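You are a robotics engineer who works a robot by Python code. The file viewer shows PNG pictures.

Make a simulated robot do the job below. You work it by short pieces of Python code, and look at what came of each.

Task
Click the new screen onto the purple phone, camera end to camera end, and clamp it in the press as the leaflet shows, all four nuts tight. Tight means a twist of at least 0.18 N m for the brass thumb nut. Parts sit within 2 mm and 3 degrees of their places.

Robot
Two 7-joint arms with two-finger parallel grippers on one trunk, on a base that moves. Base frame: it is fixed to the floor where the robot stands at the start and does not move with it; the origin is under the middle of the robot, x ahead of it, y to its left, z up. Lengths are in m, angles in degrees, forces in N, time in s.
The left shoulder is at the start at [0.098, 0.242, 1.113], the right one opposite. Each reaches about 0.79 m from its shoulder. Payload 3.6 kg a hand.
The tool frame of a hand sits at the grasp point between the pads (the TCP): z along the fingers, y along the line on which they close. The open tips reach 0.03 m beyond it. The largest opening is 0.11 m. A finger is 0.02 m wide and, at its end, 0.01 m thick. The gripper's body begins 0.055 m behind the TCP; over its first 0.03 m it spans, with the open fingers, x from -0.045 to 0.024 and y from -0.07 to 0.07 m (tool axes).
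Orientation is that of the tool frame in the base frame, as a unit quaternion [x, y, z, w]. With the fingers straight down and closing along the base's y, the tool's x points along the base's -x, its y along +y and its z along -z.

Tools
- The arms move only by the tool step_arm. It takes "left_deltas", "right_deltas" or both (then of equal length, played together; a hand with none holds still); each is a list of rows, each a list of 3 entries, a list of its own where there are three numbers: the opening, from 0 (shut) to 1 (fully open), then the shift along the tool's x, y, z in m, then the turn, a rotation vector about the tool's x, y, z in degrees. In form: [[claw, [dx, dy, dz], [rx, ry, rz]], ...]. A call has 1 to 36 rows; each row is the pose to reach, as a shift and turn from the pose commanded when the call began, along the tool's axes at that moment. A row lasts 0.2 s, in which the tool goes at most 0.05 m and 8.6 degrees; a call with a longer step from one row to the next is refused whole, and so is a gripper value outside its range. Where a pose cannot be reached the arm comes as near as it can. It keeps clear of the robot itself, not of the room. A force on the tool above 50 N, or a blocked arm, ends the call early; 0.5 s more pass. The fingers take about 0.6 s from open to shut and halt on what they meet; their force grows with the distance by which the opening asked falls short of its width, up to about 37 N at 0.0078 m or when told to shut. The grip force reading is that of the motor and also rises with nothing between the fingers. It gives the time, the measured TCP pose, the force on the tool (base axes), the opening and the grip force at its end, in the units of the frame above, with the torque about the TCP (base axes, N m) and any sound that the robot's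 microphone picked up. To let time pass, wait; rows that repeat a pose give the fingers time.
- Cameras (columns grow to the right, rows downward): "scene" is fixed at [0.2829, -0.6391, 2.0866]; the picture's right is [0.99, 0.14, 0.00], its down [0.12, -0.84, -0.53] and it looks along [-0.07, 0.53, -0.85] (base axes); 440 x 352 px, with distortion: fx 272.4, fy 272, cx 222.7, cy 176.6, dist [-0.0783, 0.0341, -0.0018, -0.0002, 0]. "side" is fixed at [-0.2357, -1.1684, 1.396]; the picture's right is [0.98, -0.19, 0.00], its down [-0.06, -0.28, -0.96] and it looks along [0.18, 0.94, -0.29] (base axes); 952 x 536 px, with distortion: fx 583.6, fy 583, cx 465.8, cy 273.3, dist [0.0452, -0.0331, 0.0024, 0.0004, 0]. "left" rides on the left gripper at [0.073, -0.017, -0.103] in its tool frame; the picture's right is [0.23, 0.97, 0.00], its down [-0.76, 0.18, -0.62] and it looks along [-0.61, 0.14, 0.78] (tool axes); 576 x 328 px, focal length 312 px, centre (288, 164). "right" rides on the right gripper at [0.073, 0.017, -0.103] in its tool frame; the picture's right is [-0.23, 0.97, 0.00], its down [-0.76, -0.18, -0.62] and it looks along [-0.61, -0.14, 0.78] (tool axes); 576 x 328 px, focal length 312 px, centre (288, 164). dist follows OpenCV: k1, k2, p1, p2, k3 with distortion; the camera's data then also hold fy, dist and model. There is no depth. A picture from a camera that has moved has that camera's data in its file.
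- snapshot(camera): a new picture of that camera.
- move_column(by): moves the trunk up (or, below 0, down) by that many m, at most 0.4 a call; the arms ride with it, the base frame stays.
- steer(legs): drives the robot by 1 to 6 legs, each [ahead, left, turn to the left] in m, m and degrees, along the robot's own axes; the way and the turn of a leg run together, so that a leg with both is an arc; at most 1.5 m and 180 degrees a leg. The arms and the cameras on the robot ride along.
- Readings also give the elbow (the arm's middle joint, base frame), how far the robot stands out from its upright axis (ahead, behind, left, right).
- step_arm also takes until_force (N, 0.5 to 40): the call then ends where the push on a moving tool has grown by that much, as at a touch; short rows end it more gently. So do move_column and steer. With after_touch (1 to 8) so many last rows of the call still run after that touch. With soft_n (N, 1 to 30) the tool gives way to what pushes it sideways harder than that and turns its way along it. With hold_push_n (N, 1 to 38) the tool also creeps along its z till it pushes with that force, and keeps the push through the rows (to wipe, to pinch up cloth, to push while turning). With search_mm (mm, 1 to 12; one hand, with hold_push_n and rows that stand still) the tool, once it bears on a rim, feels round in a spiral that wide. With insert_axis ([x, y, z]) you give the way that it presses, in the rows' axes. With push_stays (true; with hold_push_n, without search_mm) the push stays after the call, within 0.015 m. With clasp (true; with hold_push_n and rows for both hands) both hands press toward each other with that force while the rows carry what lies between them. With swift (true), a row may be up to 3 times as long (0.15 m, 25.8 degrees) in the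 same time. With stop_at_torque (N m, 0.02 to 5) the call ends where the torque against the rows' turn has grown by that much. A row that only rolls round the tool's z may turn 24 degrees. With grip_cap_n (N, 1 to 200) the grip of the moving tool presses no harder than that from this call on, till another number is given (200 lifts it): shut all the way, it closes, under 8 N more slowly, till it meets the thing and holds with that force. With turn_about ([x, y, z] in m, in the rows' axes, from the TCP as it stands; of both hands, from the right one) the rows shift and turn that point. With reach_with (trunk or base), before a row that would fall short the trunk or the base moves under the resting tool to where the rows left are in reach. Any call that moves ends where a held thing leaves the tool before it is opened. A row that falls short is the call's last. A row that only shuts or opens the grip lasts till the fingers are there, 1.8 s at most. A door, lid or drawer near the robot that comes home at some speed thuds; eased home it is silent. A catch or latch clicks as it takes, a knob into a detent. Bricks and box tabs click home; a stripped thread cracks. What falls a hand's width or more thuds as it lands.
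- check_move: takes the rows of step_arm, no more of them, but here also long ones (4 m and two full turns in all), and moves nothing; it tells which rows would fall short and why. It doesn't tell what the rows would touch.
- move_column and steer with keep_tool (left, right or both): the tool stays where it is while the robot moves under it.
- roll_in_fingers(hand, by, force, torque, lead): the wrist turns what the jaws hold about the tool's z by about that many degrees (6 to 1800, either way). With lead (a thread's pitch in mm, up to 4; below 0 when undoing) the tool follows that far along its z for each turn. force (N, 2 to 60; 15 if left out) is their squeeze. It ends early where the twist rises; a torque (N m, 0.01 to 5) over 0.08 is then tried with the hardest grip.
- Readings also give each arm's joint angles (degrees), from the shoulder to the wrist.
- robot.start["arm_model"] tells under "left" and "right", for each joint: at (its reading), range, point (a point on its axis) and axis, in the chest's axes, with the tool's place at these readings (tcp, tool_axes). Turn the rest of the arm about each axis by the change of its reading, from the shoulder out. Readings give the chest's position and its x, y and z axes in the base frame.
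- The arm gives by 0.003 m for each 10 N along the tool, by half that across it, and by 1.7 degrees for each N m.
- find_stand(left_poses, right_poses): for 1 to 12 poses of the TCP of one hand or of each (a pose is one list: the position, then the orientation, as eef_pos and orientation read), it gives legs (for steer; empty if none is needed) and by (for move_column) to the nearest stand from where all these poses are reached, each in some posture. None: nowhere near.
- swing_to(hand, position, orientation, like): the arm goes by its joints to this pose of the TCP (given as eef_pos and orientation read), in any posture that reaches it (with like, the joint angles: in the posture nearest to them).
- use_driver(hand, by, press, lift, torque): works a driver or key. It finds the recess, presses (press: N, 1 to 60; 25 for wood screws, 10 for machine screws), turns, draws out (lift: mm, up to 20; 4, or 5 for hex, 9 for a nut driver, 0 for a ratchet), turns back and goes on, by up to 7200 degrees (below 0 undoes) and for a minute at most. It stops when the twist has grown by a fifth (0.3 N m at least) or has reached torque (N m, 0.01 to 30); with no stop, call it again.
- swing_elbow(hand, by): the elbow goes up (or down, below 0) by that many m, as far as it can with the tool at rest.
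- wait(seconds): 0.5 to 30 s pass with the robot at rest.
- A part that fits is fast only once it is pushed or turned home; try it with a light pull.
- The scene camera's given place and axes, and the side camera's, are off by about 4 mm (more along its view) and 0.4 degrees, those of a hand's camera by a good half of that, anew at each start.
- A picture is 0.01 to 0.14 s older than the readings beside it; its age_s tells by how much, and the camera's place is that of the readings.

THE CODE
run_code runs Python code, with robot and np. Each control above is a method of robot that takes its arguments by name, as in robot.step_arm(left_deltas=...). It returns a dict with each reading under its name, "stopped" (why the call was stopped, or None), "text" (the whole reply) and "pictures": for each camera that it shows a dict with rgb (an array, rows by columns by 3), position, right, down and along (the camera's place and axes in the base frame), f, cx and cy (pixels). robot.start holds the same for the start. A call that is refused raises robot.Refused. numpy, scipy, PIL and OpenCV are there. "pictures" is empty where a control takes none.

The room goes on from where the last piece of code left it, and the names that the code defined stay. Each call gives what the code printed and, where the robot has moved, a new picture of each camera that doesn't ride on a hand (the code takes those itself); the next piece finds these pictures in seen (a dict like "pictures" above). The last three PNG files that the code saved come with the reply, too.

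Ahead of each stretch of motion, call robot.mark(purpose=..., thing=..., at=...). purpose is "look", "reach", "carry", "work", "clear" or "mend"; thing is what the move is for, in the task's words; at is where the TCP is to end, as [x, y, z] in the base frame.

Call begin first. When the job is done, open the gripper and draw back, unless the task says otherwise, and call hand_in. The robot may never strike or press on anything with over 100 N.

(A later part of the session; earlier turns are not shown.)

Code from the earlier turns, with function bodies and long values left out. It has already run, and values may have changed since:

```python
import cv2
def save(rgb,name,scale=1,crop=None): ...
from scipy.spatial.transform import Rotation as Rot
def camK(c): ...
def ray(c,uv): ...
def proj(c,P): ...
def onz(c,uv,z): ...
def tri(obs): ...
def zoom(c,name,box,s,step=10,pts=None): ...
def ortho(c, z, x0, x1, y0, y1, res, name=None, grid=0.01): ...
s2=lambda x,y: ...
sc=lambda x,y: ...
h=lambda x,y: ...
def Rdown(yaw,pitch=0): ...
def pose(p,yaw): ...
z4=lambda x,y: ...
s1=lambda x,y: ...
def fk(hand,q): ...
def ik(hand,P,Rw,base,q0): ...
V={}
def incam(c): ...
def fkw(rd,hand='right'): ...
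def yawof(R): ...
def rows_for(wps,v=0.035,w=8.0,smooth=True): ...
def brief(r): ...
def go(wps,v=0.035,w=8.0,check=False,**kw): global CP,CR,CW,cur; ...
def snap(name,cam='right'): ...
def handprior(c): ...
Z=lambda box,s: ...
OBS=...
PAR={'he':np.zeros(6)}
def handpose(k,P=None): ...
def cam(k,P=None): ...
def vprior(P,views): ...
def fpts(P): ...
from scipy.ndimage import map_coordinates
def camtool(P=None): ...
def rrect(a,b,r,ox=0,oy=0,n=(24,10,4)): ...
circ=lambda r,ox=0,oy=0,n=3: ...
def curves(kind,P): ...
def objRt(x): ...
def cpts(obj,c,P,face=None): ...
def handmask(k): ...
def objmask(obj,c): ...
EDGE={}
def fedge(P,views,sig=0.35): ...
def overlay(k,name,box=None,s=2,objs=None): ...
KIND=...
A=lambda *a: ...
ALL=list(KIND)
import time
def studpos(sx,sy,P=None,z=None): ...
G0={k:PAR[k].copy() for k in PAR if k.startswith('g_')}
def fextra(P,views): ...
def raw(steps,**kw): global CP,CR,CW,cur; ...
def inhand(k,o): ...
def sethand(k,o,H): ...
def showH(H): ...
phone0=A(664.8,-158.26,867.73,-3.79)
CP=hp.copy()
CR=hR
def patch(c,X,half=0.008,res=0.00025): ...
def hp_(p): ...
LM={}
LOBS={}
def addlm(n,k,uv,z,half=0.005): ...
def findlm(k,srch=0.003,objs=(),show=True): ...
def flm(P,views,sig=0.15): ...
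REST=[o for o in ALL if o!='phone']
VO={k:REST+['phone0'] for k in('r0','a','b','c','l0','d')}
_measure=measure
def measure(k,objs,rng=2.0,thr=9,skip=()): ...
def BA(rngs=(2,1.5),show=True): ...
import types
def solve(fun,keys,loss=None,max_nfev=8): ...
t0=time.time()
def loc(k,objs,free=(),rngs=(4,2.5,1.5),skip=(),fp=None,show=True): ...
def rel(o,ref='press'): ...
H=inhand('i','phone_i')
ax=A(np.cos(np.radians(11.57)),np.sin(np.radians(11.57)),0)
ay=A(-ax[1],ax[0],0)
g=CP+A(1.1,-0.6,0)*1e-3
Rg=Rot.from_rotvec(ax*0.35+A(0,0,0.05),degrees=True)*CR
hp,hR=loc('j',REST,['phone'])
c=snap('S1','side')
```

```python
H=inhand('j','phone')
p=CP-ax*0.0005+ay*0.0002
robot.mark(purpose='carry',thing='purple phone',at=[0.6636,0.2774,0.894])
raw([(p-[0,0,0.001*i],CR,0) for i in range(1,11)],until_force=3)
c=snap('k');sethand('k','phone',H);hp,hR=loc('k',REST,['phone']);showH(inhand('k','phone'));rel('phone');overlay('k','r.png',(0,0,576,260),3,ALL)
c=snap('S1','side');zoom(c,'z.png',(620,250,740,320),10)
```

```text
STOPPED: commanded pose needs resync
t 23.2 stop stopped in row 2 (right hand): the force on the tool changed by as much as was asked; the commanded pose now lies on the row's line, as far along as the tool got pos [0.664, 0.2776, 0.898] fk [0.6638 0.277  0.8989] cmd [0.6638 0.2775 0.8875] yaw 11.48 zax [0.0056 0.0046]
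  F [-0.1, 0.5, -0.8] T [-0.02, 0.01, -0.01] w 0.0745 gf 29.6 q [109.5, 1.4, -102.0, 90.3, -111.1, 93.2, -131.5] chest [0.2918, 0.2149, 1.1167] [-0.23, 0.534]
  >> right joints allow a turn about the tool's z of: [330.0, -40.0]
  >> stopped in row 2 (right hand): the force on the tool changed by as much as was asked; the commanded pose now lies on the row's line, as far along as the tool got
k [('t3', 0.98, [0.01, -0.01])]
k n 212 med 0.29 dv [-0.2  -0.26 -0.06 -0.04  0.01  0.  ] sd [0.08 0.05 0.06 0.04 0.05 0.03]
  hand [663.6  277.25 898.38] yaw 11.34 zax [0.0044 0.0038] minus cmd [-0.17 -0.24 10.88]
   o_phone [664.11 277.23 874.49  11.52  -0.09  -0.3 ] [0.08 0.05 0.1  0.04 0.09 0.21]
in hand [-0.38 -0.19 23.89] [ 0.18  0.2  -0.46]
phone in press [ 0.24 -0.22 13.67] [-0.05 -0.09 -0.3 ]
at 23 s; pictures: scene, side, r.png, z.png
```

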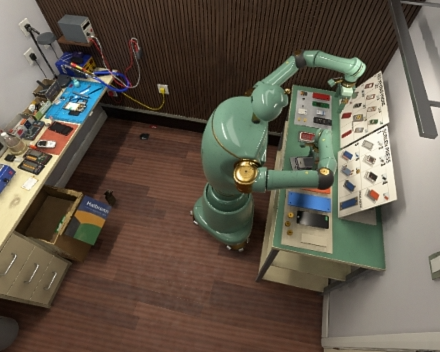

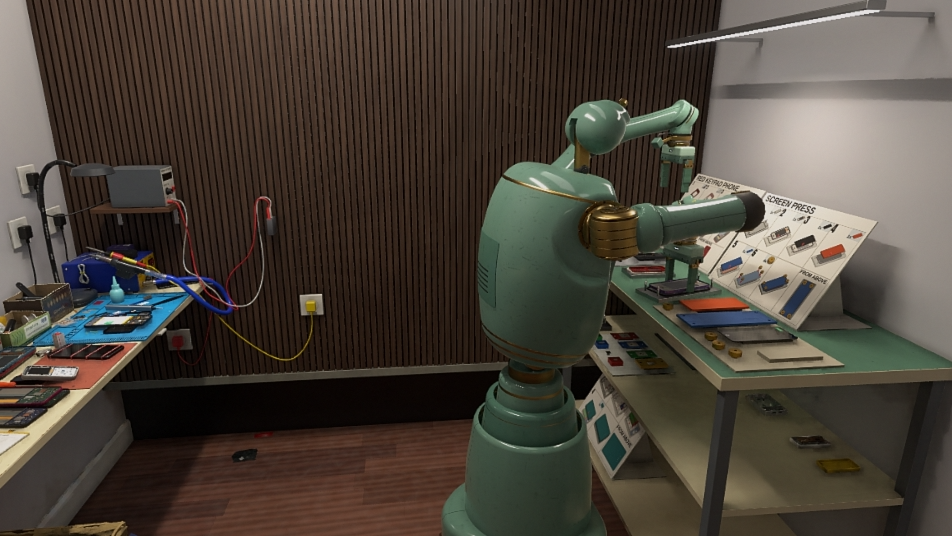

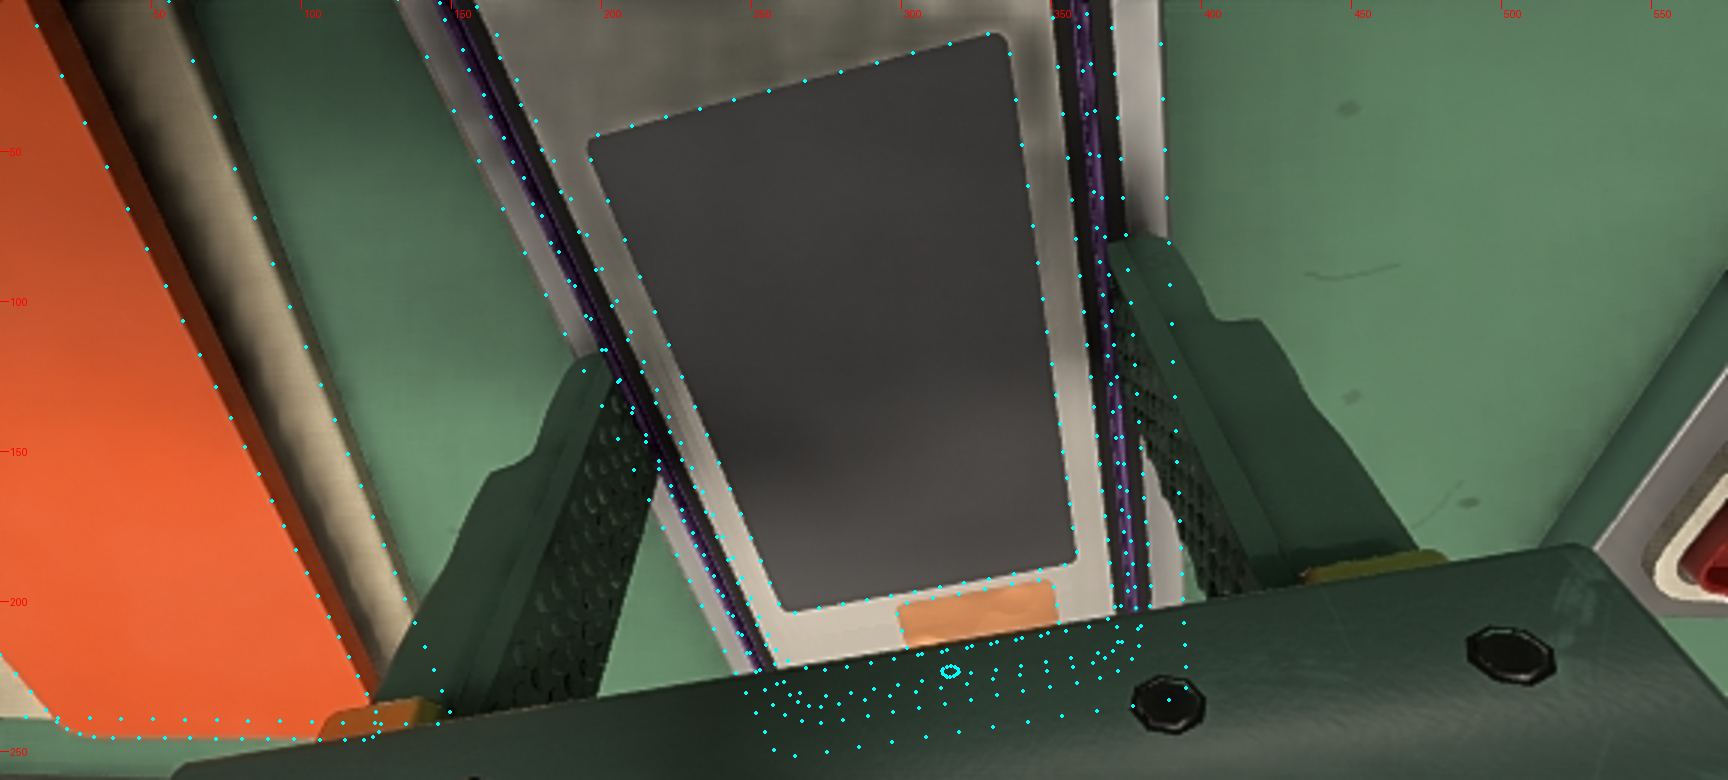

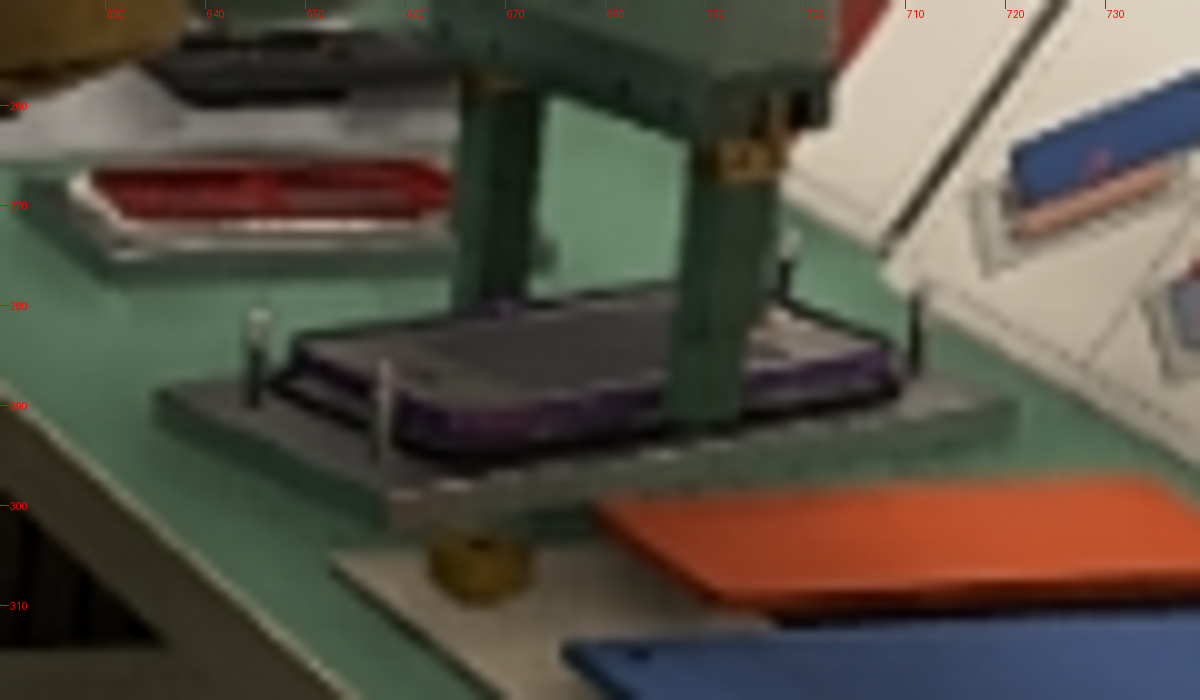

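```python
cur=robot.wait(seconds=0.5);brief(cur)
# side camera: fit its pose to the fixed things, then overlay the held phone and fingers
Sk=dict(V['S1']);Sk['rgb']=np.mean([robot.snapshot(camera='side')['pictures']['side']['rgb'] for i in range(10)],axis=0);V['Sk']=Sk
for rng in(3,2,1.5):
    measure('S0',REST+['phone0'],rng,thr=6,skip=[('press','rimi'),('press','rimo'),('press','top')])
    s,sd=solve(lambda P:np.r_[fedge(P,['S0']),P['v_S0']/A(5,8,5,.4,.4,.4)],['v_S0'])
print(PAR['v_S0'],np.median(np.abs(s.fun)))
PAR['v_Sk']=PAR['v_S0'].copy()
c=cam('Sk');hp,hR=handpose('k')
F=np.array([[x,y,0.03] for x in(-.01,0,.01) for y in(-0.0373,-0.0473)])@hR.T+hp
c['rgb']=np.clip(c['rgb']*1.8,0,255)
zoom(c,'z.png',(630,265,730,310),14,10,np.vstack([proj(c,F)]+[proj(c,cpts(o,c,PAR)[0]) for o in('phone','press')]))
zoom(c,'z2.png',(630,265,730,310),14)
overlay('S0','z3.png',(630,270,850,380),7,REST+['phone0'])
```

```text
t 23.7 stop None pos [0.6634, 0.2765, 0.8978] fk [0.663  0.2759 0.8989] cmd [0.6638 0.2775 0.8875] yaw 11.48 zax [0.0056 0.0046]
  F [0.0, -0.8, -1.0] T [-0.01, 0.03, -0.03] w 0.0745 gf 29.7 q [109.5, 1.6, -102.0, 90.6, -111.1, 93.2, -131.5] chest [0.2917, 0.2148, 1.1168] [-0.23, 0.534]
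  >> right_mean force: [0.34, 0.11, -1.03]
[-1.2522  0.6637 -3.2176 -0.1929 -0.0771 -0.1012] 0.6420055665552796
at 24 s; pictures: scene, side, z.png, z2.png, z3.png
```

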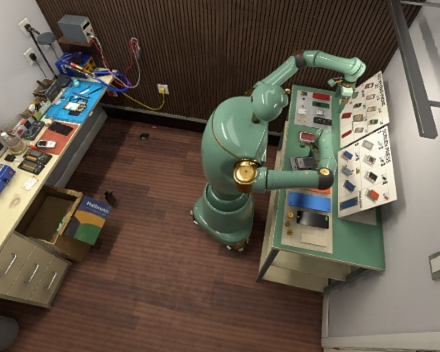

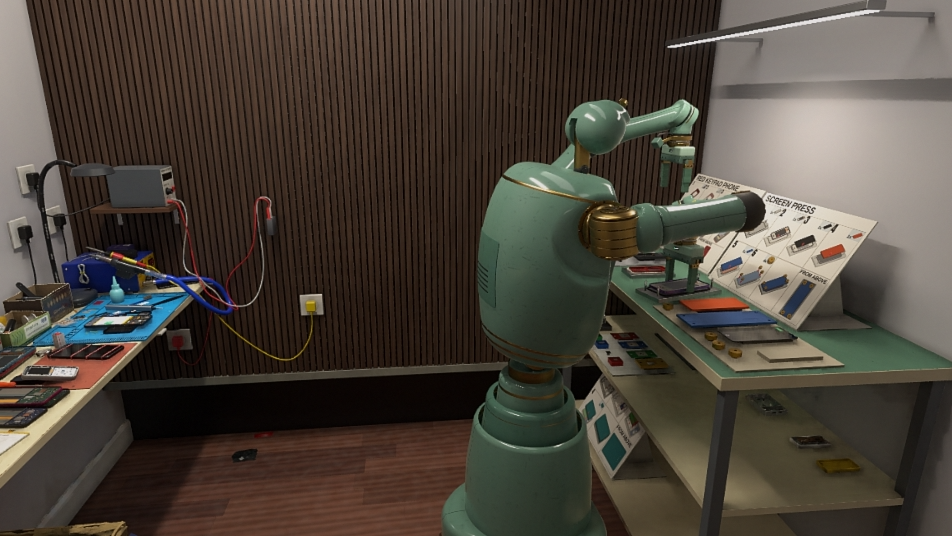

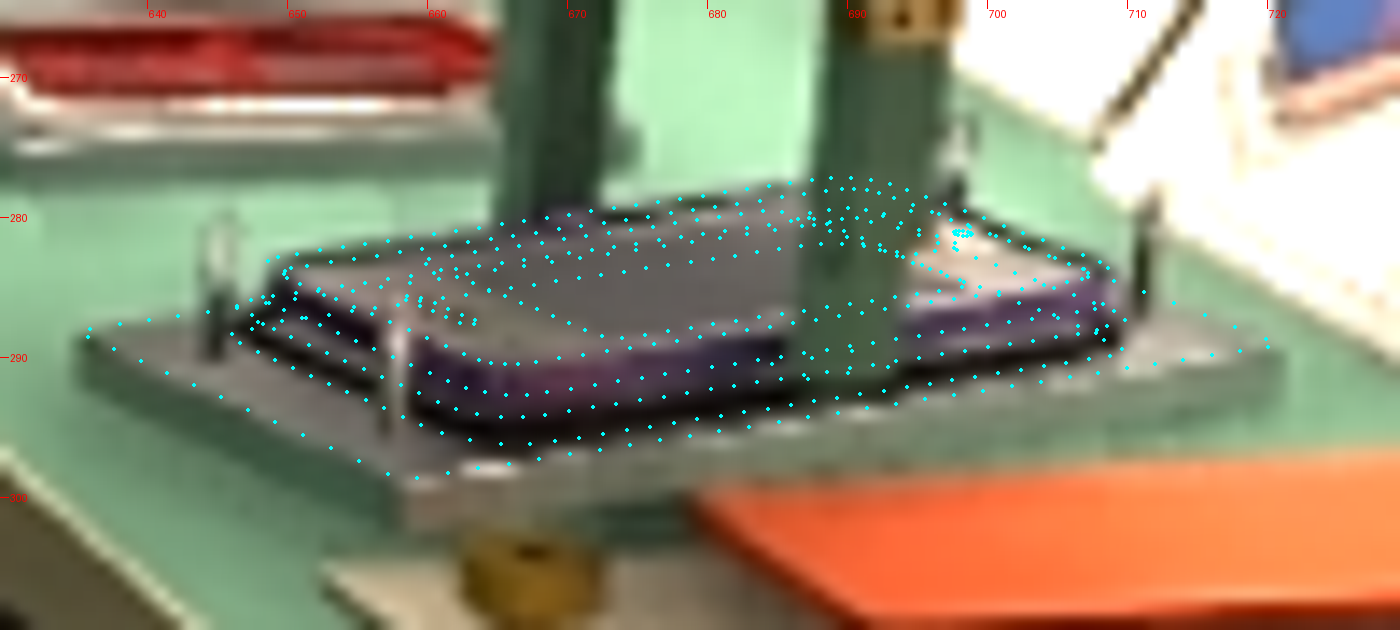

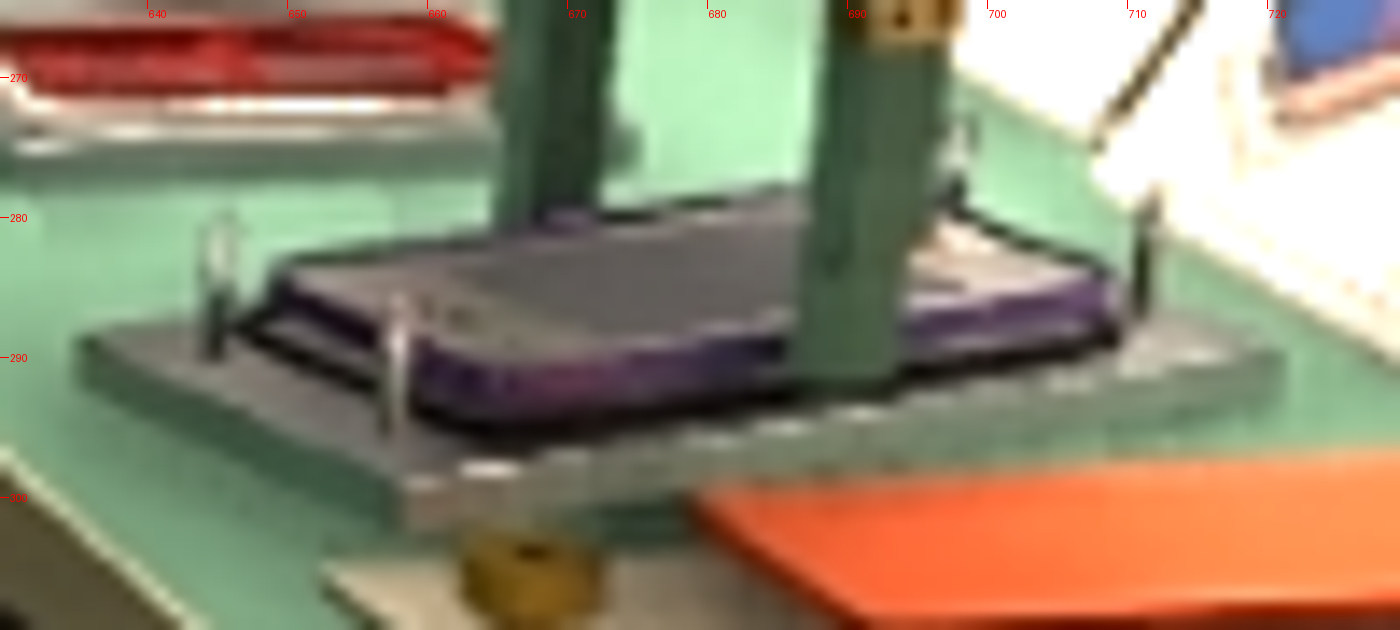

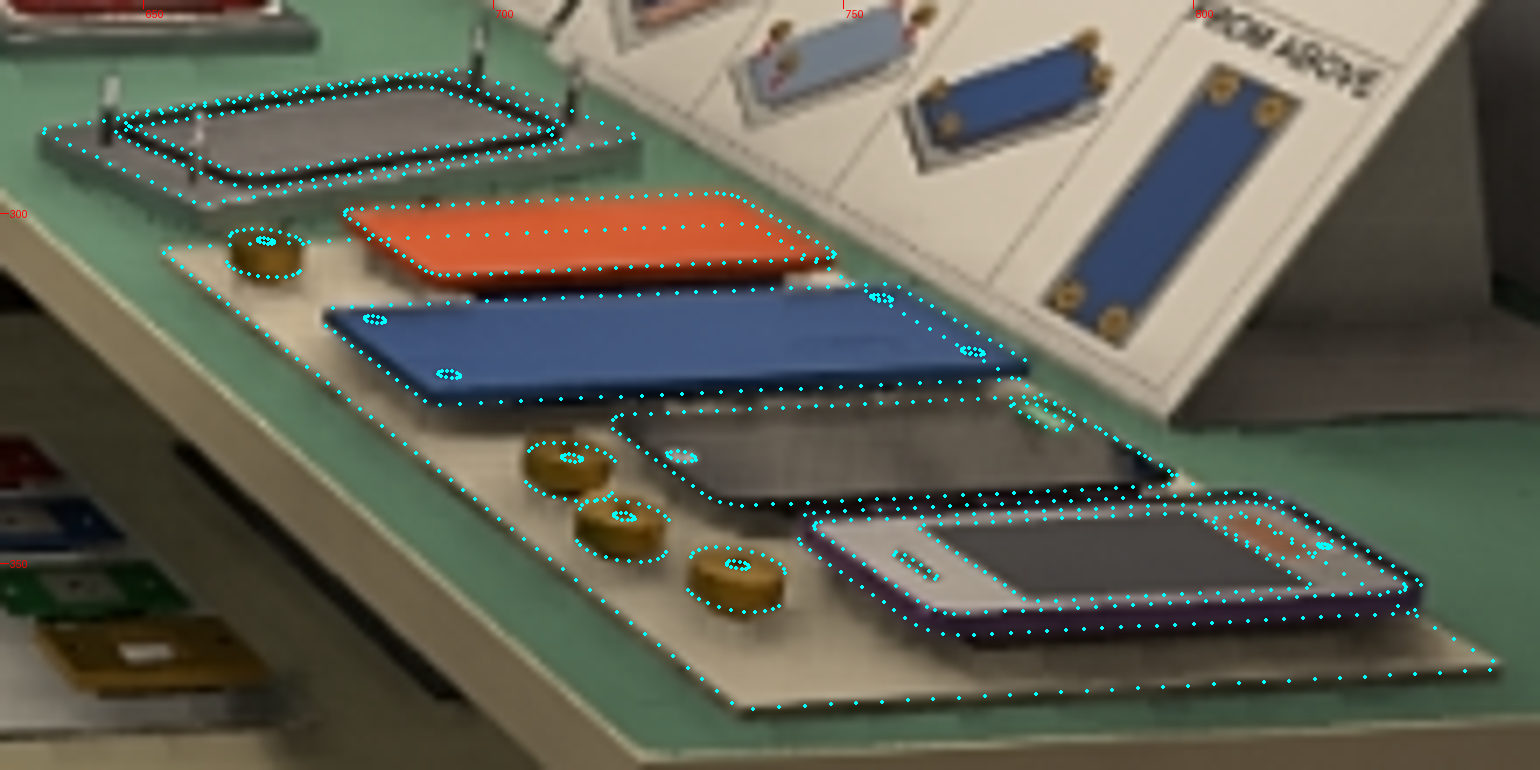

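```python
CP=A(0.6636,0.2773,0.8982)
p=CP+ay*0.0003
robot.mark(purpose='carry',thing='purple phone',at=[0.6636,0.2774,0.895])
raw([(p-[0,0,0.001*i],CR,0) for i in range(1,9)],until_force=6)
c=snap('k2');sethand('k2','phone',H);hp,hR=loc('k2',REST,['phone']);showH(inhand('k2','phone'));rel('phone')
```

```text
STOPPED: commanded pose needs resync
t 24.7 stop stopped in row 3 (right hand): the force on the tool changed by as much as was asked; the commanded pose now lies on the row's line, as far along as the tool got pos [0.6641, 0.2772, 0.8988] fk [0.6632 0.2771 0.8988] cmd [0.6635 0.2776 0.8902] yaw 11.48 zax [0.0056 0.0046]
  F [0.4, -0.5, 0.3] T [-0.06, 0.01, 0.02] w 0.0745 gf 30.1 q [109.5, 1.4, -102.0, 90.4, -111.1, 93.2, -131.5] chest [0.2918, 0.2149, 1.1167] [-0.23, 0.534]
  >> right joints allow a turn about the tool's z of: [330.0, -40.0]
  >> stopped in row 3 (right hand): the force on the tool changed by as much as was asked; the commanded pose now lies on the row's line, as far along as the tool got
k2 [('t3', 0.97, [0.0, -0.0])]
k2 n 213 med 0.29 dv [ 0.08 -0.26 -0.13 -0.04  0.01 -0.03] sd [0.08 0.05 0.06 0.04 0.05 0.03]
  hand [663.54 277.18 898.47] yaw 11.33 zax [0.0042 0.0038] minus cmd [ 0.   -0.42  8.27]
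   o_phone [664.05 277.15 874.57  11.51  -0.08  -0.3 ] [0.08 0.05 0.1  0.04 0.09 0.21]
in hand [-0.38 -0.19 23.89] [ 0.18  0.2  -0.47]
phone in press [ 0.17 -0.28 13.76] [-0.06 -0.08 -0.3 ]
at 25 s; pictures: scene, side
```

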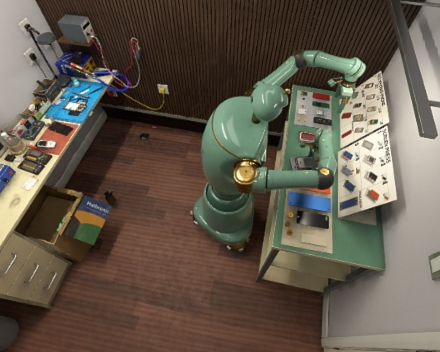

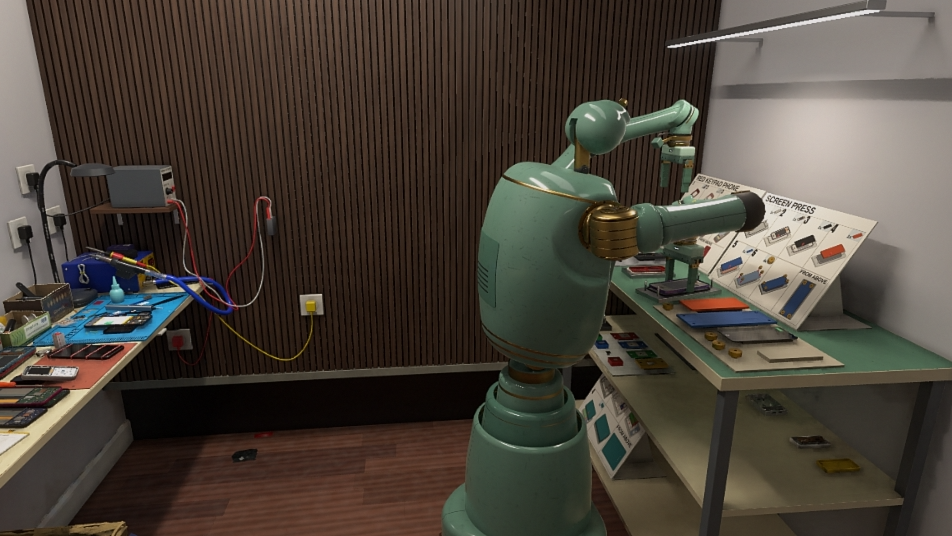

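```python
CP=A(0.6635,0.2774,0.8983)
robot.mark(purpose='clear',thing='purple phone',at=CP.tolist())
raw([(CP.copy(),CR,0.77)])
c=snap('m');PAR['o_phone']=A(663.9,277.3,867,11.55,0,0);hp,hR=loc('m',REST,['phone'],rngs=(6,4,2.5,1.5));rel('phone');overlay('m','r.png',(0,0,576,260),3,ALL)
c=snap('S1','side');c['rgb']=np.clip(c['rgb']*1.6,0,255);zoom(c,'z.png',(630,265,730,310),14)
```

```text
t 25.4 stop None pos [0.6641, 0.2773, 0.8987] fk [0.6635 0.277  0.899 ] cmd [0.6635 0.2774 0.8983] yaw 11.48 zax [0.0036 0.0044]
  F [0.5, -0.1, 0.0] T [-0.04, 0.0, -0.03] w 0.0846 gf 0.0 q [109.5, 1.4, -102.0, 90.3, -111.0, 93.2, -131.5] chest [0.2918, 0.2149, 1.1168] [-0.23, 0.534]
  >> right_mean force: [-0.04, 0.01, -0.05]
  >> right joints allow a turn about the tool's z of: [330.0, -40.0]
m [('t3', 0.98, [-0.01, -0.09])]
m n 261 med 0.34 dv [-0.35 -0.18 -0.74 -0.16  0.06 -0.02] sd [0.08 0.05 0.06 0.04 0.05 0.03]
  hand [663.23 277.28 897.89] yaw 11.30 zax [0.0019 0.0016] minus cmd [-0.27 -0.12 -0.41]
   o_phone [663.65 277.28 867.28  11.65   0.05  -0.33] [0.08 0.04 0.1  0.04 0.09 0.21]
phone in press [-0.2  -0.07  6.46] [ 0.08  0.05 -0.33]
at 25 s; pictures: scene, side, r.png, z.png
```

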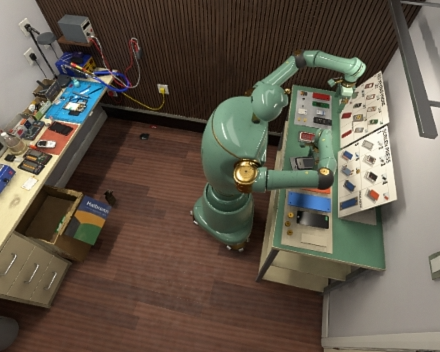

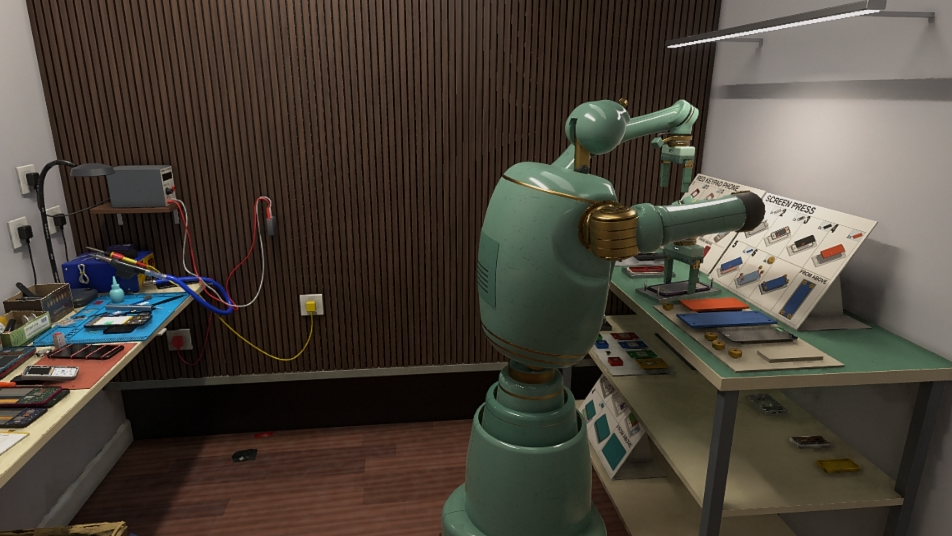

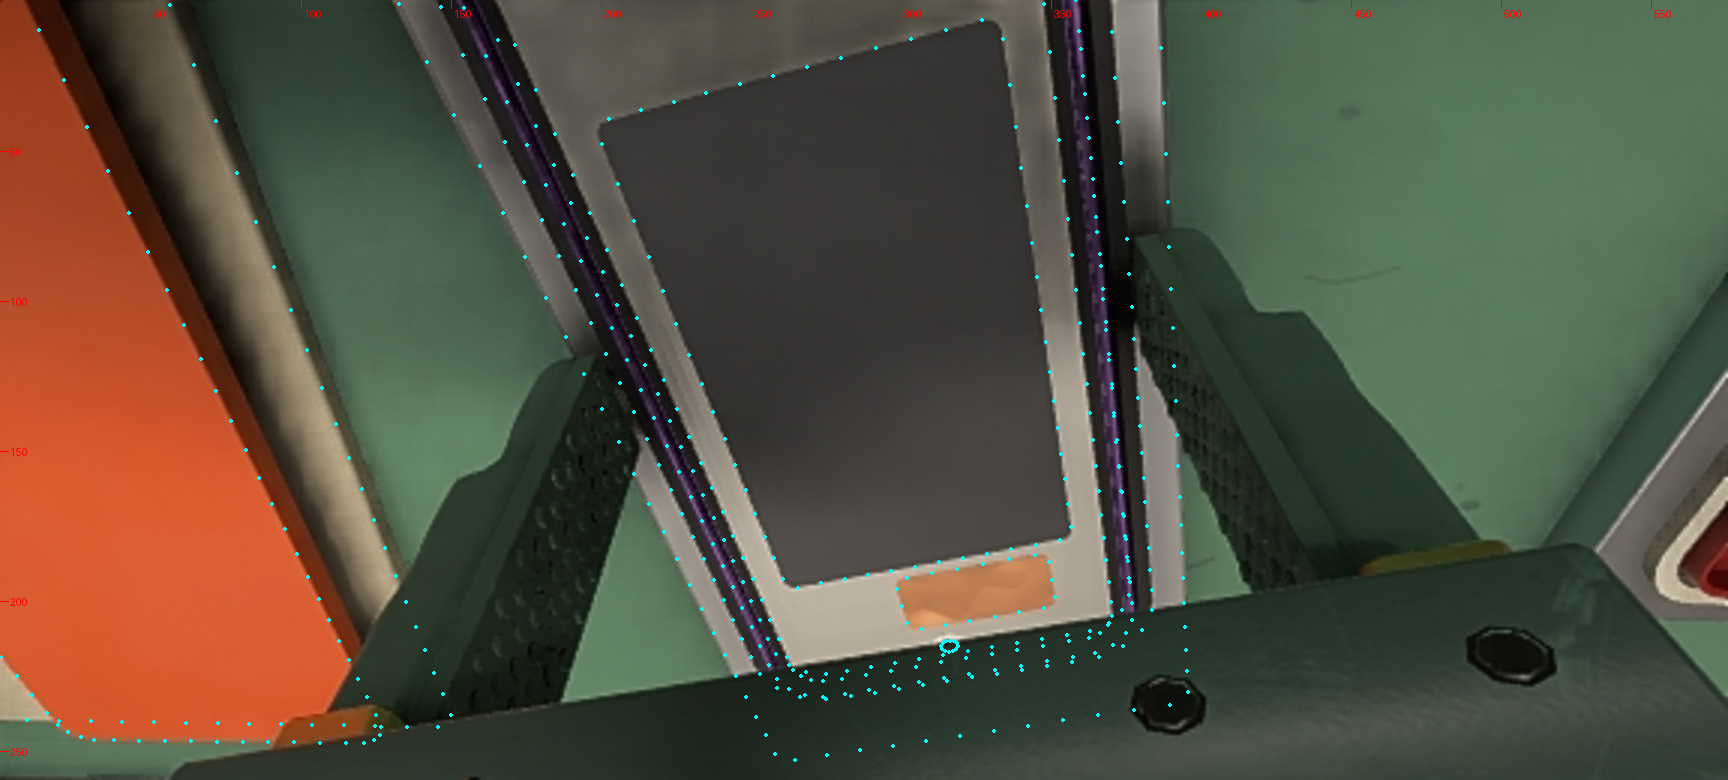

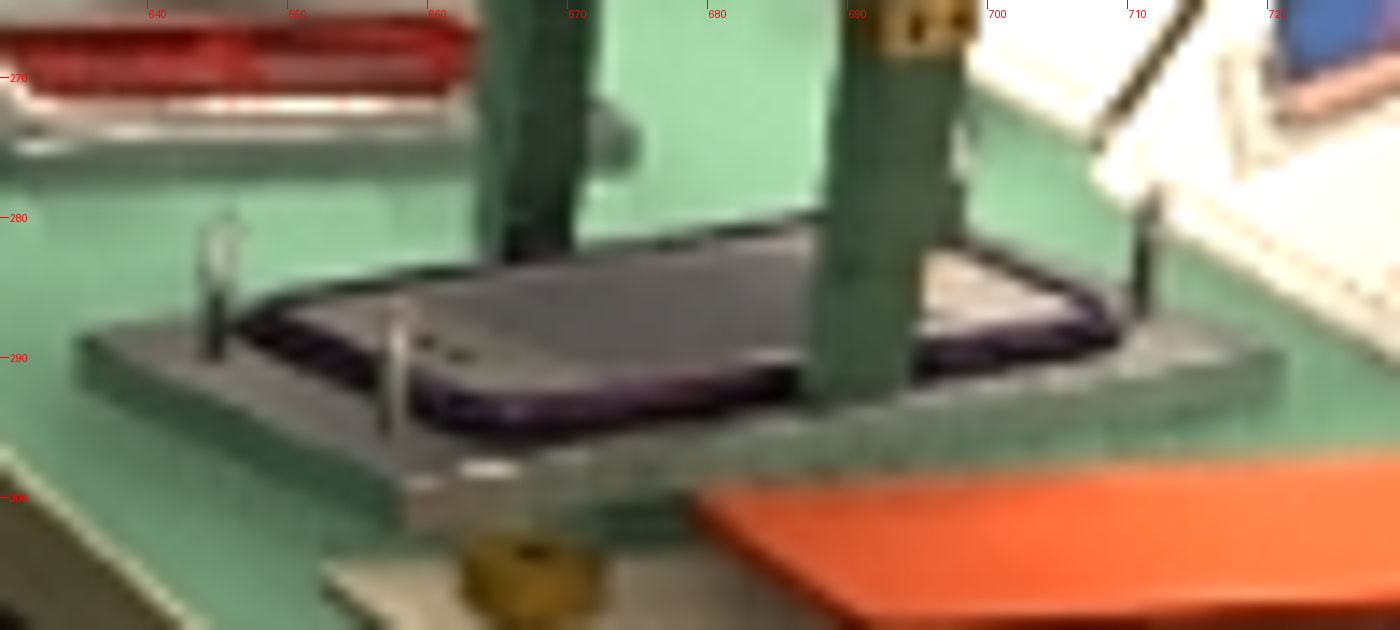

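```python
hp,hR=handpose('h');c=cam('S0')
for nm,pts in[('tip outer',[[.01,-.0473,.03],[-.01,-.0473,.03]]),('tip inner',[[.01,-.0373,.03]]),('phone top',[[.012,-.0373,.0224]]),('phone bot',[[.012,-.0373,.0291]])]:
    print(nm,proj(c,np.array(pts)@hR.T+hp))
PAR['o_phone']=PAR['o_phone'][:4].copy()
sx,sy=PAR['o_screen'][:2]/1000
wp=[([0.6635,0.272,0.935],Rdown(9),0.77),([0.68,0.17,0.975],Rdown(-55),0.8),([0.70,0.04,0.985],Rdown(-120),0.8),([0.718,sy-0.004,0.975],Rdown(-183.7),0.8)]
go(wp,check=True,w=8.4)
```

```text
tip outer [[798.049  355.2165]
 [807.131  354.7453]]
tip inner [[794.8213 353.1468]]
phone top [[794.5098 349.8433]]
phone bot [[793.9879 352.7972]]
25 right hand would fall short: row 23, 24, 25 (row 23: joint 7 at its end (1 is at the shoulder); short by 0.007 m and 173.0 degrees; another posture of the arm reaches the last pose; with reach_with the robot looks for a place from which the rows are in reach)
at 25 s; pictures: scene, side
```

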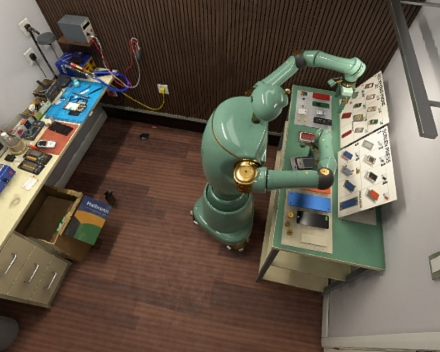

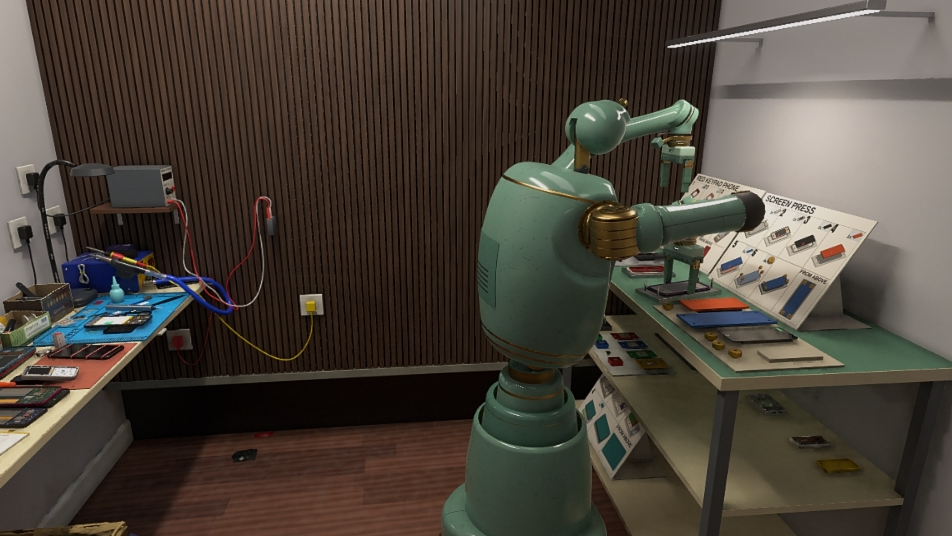

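```python
_rows_for=rows_for
def rows_for(wps,v=0.035,w=8.0,smooth=True):
    rows=_rows_for(wps,v,w,smooth);prev=np.zeros(3)
    for r in rows:
        x=np.array(r[2]);n=np.linalg.norm(x)
        if n>1e-6:
            x=min([x/n*(n+360*k) for k in(-1,0,1)],key=lambda y:np.linalg.norm(y-prev))
        r[2]=x.tolist();prev=x
    return rows
wp=[([0.6635,0.274,0.932],Rdown(8),0.77),([0.668,0.19,0.962],Rdown(-45),0.77),([0.672,0.05,0.97],Rdown(-120),0.77),([0.672,sy-0.0007,0.955],Rdown(-183.7),0.77)]
go(wp,check=True,w=8.4)
t=robot.check_move(right_deltas=rows_for(wp,w=8.4))['text']
if 'every row' in t:
    robot.mark(purpose='reach',thing='new screen',at=[0.665,sy,0.887])
    go(wp,w=8.4)
    c=snap('n');hp,hR=loc('n',['screen','mat','plate','pad'],rngs=(6,4,2.5,1.5));overlay('n','r.png',(0,0,576,260),3,REST)
```

```text
25 every row is in reach
t 31.0 stop None pos [0.671, -0.0636, 0.9557] fk [ 0.6705 -0.0636  0.9555] cmd [ 0.672  -0.0637  0.955 ] yaw 176.22 zax [ 0.004  -0.0001]
  F [-0.4, 0.3, 0.1] T [0.0, 0.0, 0.0] w 0.0846 gf 0.1 q [105.5, 61.4, -87.3, 117.4, -124.7, 115.2, 22.0] chest [0.2915, 0.2147, 1.1171] [-0.23, 0.534]
  >> right joints allow a turn about the tool's z of: [170.0, -200.0]
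n []
n n 173 med 0.37 dv [ 2.25 -0.47  0.27  0.01  0.1   0.04] sd [0.14 0.05 0.05 0.02 0.05 0.03]
  hand [672.74 -63.77 955.4 ] yaw 176.14 zax [0.0025 0.0002] minus cmd [ 0.74 -0.11  0.4 ]
at 31 s; pictures: scene, side, r.png
```

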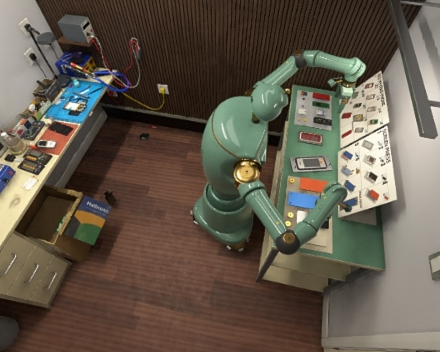

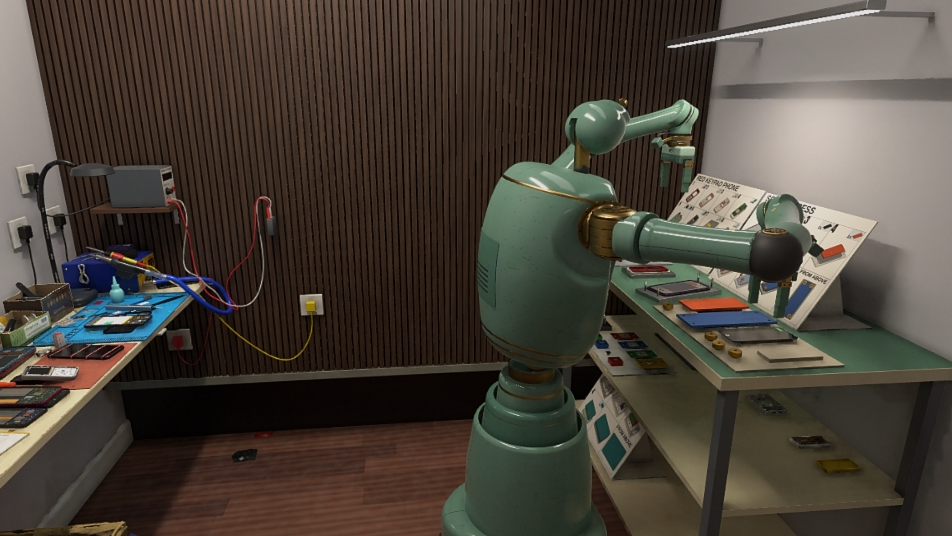

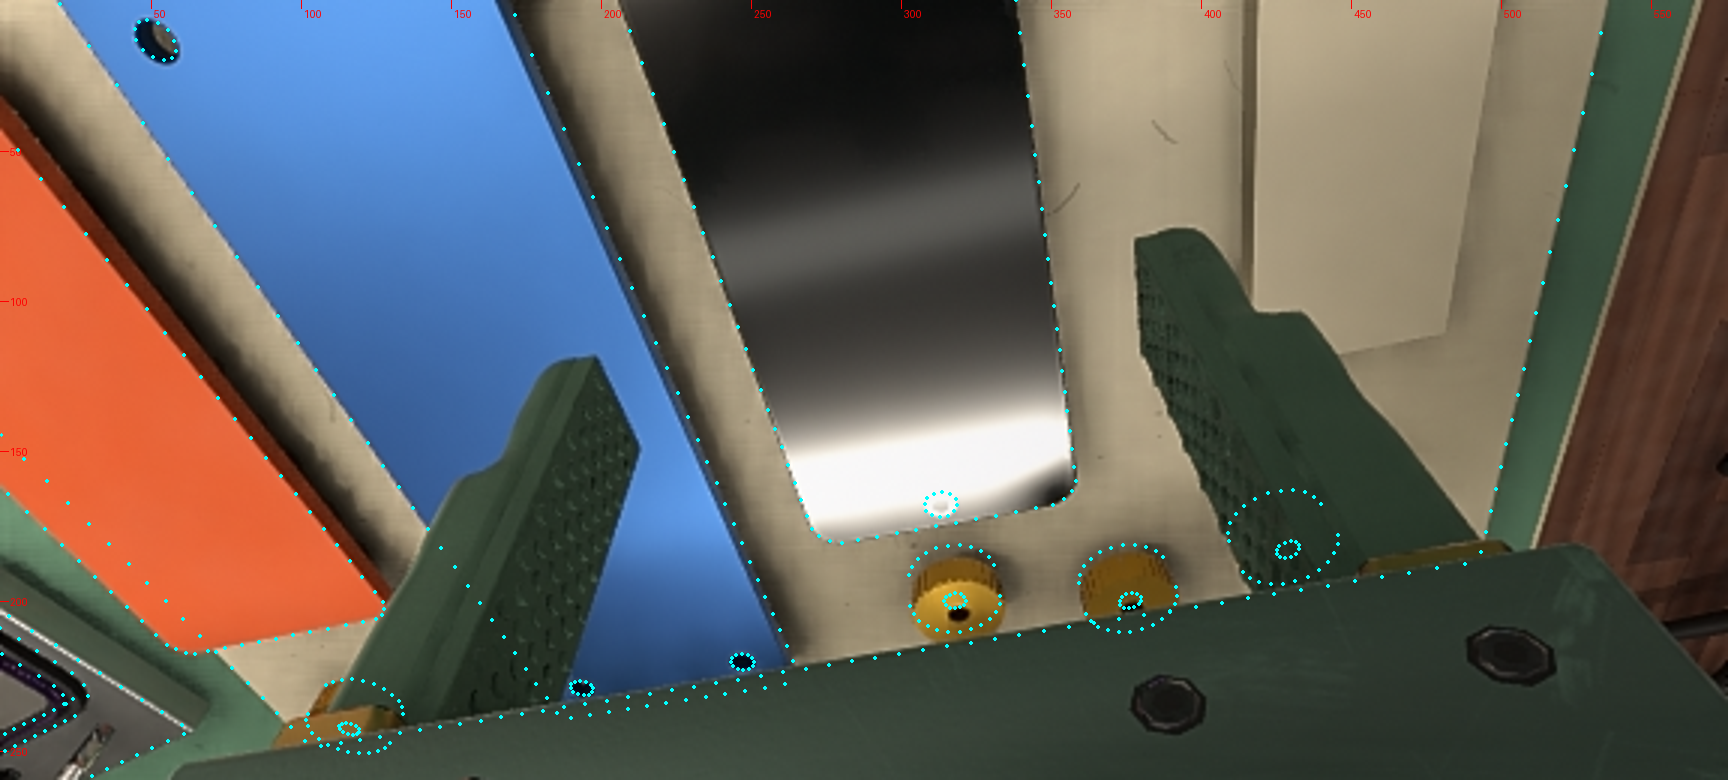

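```python
for n_ in('n2','n3'): PAR['o_'+n_]=onz(cam('r0'),OBS['r0'][n_],0.8682)*1000
VO['n']=[o for o in REST if o not in('press','n4')]
PAR['o_phone']=A(663.65,277.28,867.28,11.65);VO['m']=REST+['phone']
BA((2.5,1.5))
hp,hR=handpose('n');print(hp-CP)
```

```text
2.5 999.135368089245 3510 0.2750253839332051
1.5 620.2214418548238 3587 0.27794604286743463
he [ 0.71  0.32  1.59  0.07 -0.12  0.28]
z_table [847.97]
v_r0 [ 1.37  0.47 -0.16 -0.03 -0.02  0.03]
v_a [-0.26 -0.06  0.1  -0.03 -0.02 -0.05]
v_b [-0.16 -0.05  0.11 -0.15  0.06 -0.  ]
v_c [-0.33  0.11 -0.09  0.13  0.02 -0.02]
v_l0 [-0.05  1.21 -2.61  0.41  0.25  0.15]
v_d [-0.14 -0.39 -0.1   0.11 -0.01  0.03]
v_f [ 0.08 -0.27  0.07 -0.   -0.03  0.01]
v_i [-0.    0.67  0.28 -0.01  0.02 -0.04]
v_n [ 1.39 -0.15  0.29 -0.02  0.08  0.02]
v_m [-0.38 -0.26 -0.61 -0.05  0.02 -0.  ]
o_mat [643.49 -16.46 853.47  -3.73]
o_n1 [ 549.26 -144.18  869.1 ]
o_n2 [ 538.84 -101.24  869.05]
o_n3 [551.27 -53.61 868.98]
o_n4 [557.49 146.78 868.93]
o_pad [679.5  133.5  868.89  -3.07]
o_phone [663.16 277.23 868.13  11.68]
o_phone0 [ 663.85 -157.56  868.76   -3.77]
o_phone_f [ 664.54 -155.99  869.02   -3.75]
o_phone_i [662.23 278.13 902.55  11.5    0.    -0.57]
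o_plate [646.53  33.29 868.81  -3.72]
o_press [663.3  277.4  861.71  11.56]
o_screen [660.45 -62.79 865.54 176.27]
g_phone [  2.21  45.8   27.92  76.33  33.55   6.55  79.73  37.4   10.51   1.59  -5.01 -61.58   1.89   9.83  56.74   7.95   8.71  14.85  71.92   1.69   0.1 ]
g_screen [ 78.36  35.59   8.58  -1.74  71.36   4.32 -66.8  -19.12   4.66  11.38]
g_pad [79.08 35.88  6.58 -0.25]
g_plate [107.72  38.81  -5.52   3.54]
g_stud [94.86 26.   28.49]
g_press [110.46  49.09  81.39  38.39  11.34   3.52   4.41]
g_mat [119.34 194.5   -0.83]
g_nut [ 3.02 12.93 -9.71]
g_tip [9.48 0.26]
[-0.0001  0.0002  0.0004]
at 31 s; pictures: none, as the robot has not moved
```

```python
PAR['g_phone'][14]=57.95;PAR['g_phone'][16]=7.45
g=A(0.6650,-0.0631,0.8878)
Rg=Rdown(-183.7)
robot.mark(purpose='reach',thing='new screen',at=g.tolist())
go([(g+[0,0,0.022],Rg,0.76),(g,Rg,0.76)],v=0.02)
c=snap('o');hp,hR=loc('o',['screen','mat','plate','pad'],rngs=(5,2.5,1.5));showH(inhand('o','screen'));overlay('o','r.png',(0,0,576,260),3,REST)
```

```text
t 32.2 stop None pos [0.663, -0.0616, 0.8885] fk [ 0.6633 -0.0621  0.8894] cmd [ 0.665  -0.0631  0.8878] yaw 176.45 zax [ 0.004  -0.0001]
  F [0.4, -0.1, 0.1] T [0.02, -0.02, -0.02] w 0.0846 gf 0.1 q [96.1, 62.1, -88.8, 119.2, -128.6, 105.9, 27.6] chest [0.2916, 0.2147, 1.1171] [-0.23, 0.534]
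  >> right joints allow a turn about the tool's z of: [170.0, -210.0]
o []
o n 72 med 0.53 dv [-0.02 -0.24  0.12  0.03  0.01 -0.04] sd [0.6  0.05 0.09 0.04 0.06 0.04]
  hand [662.87 -61.97 888.97] yaw 176.25 zax [ 0.0039 -0.0003] minus cmd [-2.13  1.13  1.17]
in hand [-2.45  0.98 23.42] [ 0.02 -0.22 -0.  ]
at 32 s; pictures: scene, side, r.png
```

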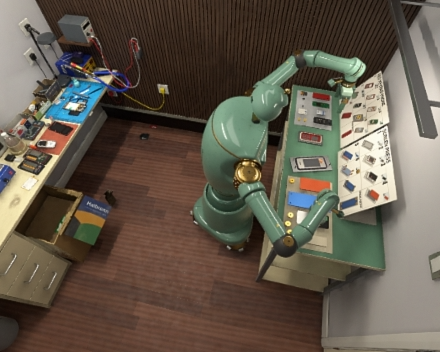

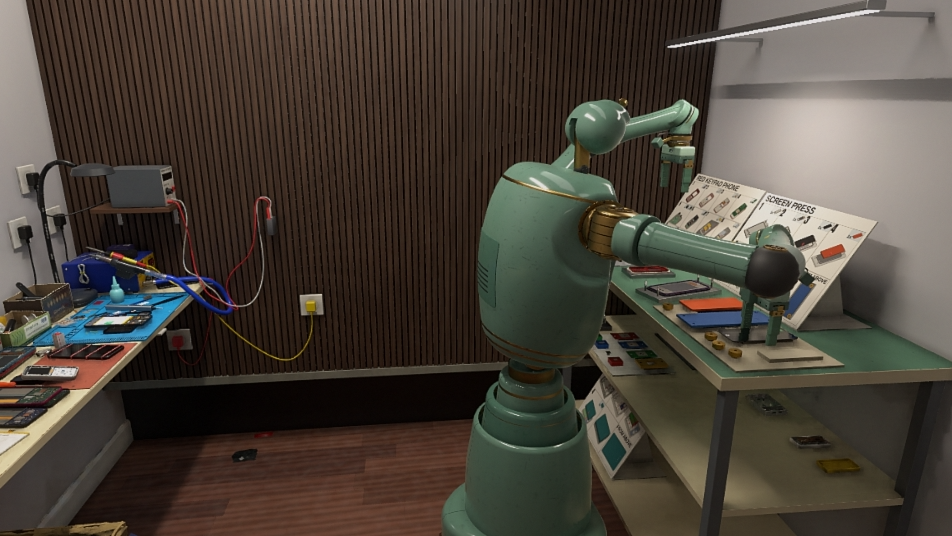

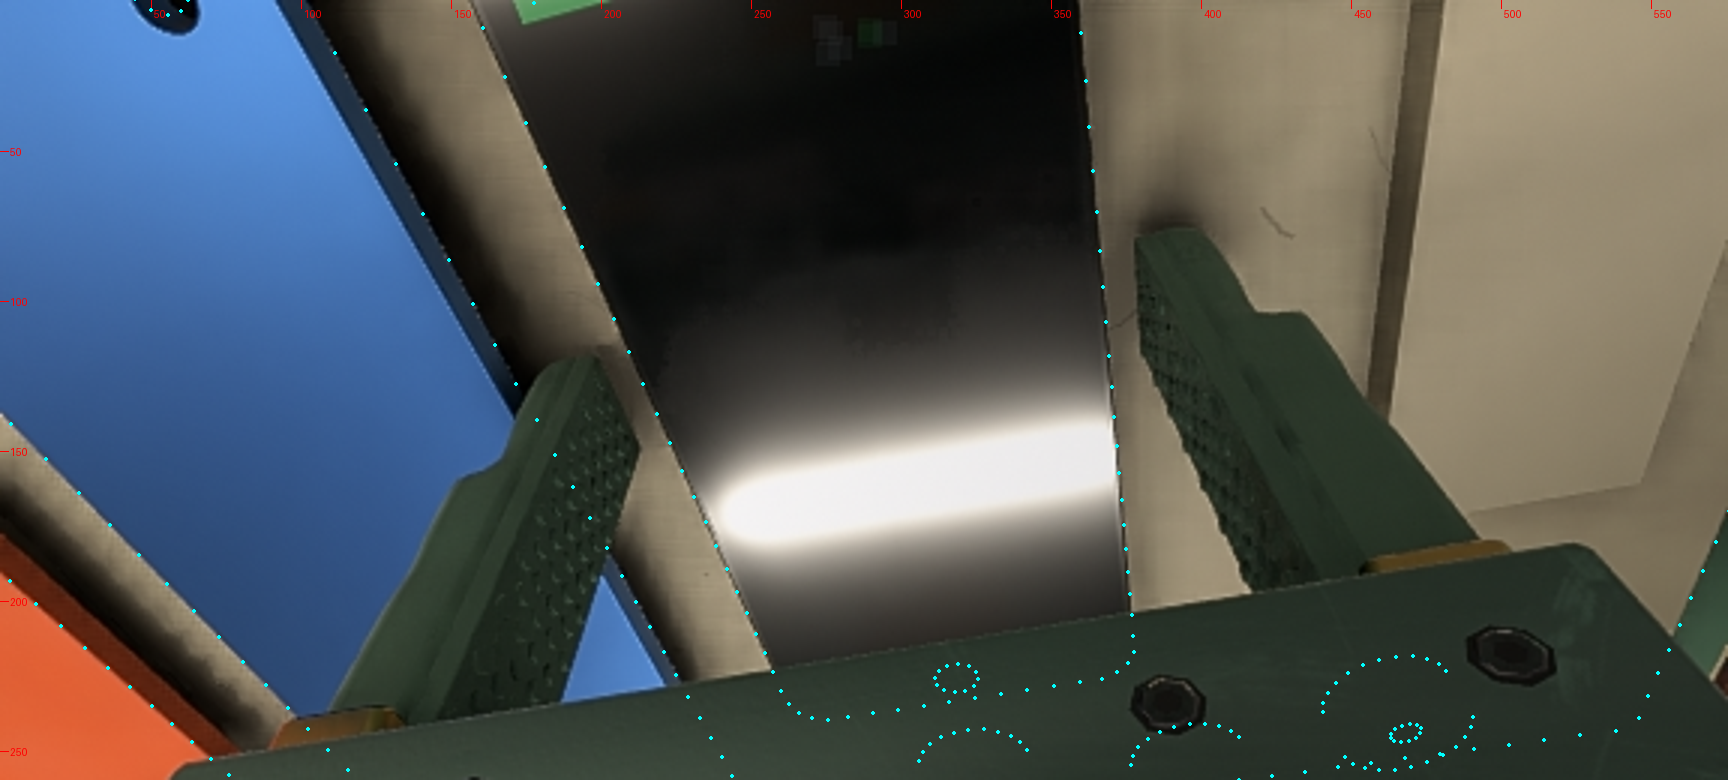

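```python
PAR['v_o'][0]=2.8
hp,hR=loc('o',['screen','mat','plate','pad'],rngs=(4,2.5,1.5));showH(inhand('o','screen'));overlay('o','r.png',(0,0,288,80),6,REST)
zoom(V['n'],'z1.png',(20,0,90,40),14,10,proj(cam('n'),cpts('plate',cam('n'),PAR)[0]))
overlay('n','z2.png',(170,140,400,240),7,REST)
```

```text
o []
o n 80 med 0.51 dv [ 1.96 -0.37  0.2  -0.    0.04 -0.08] sd [0.07 0.04 0.09 0.04 0.06 0.04]
  hand [664.84 -62.11 889.05] yaw 176.22 zax [ 0.0034 -0.0008] minus cmd [-0.16  0.99  1.25]
in hand [-4.42  0.96 23.49] [ 0.05 -0.2  -0.03]
at 32 s; pictures: r.png, z1.png, z2.png
```

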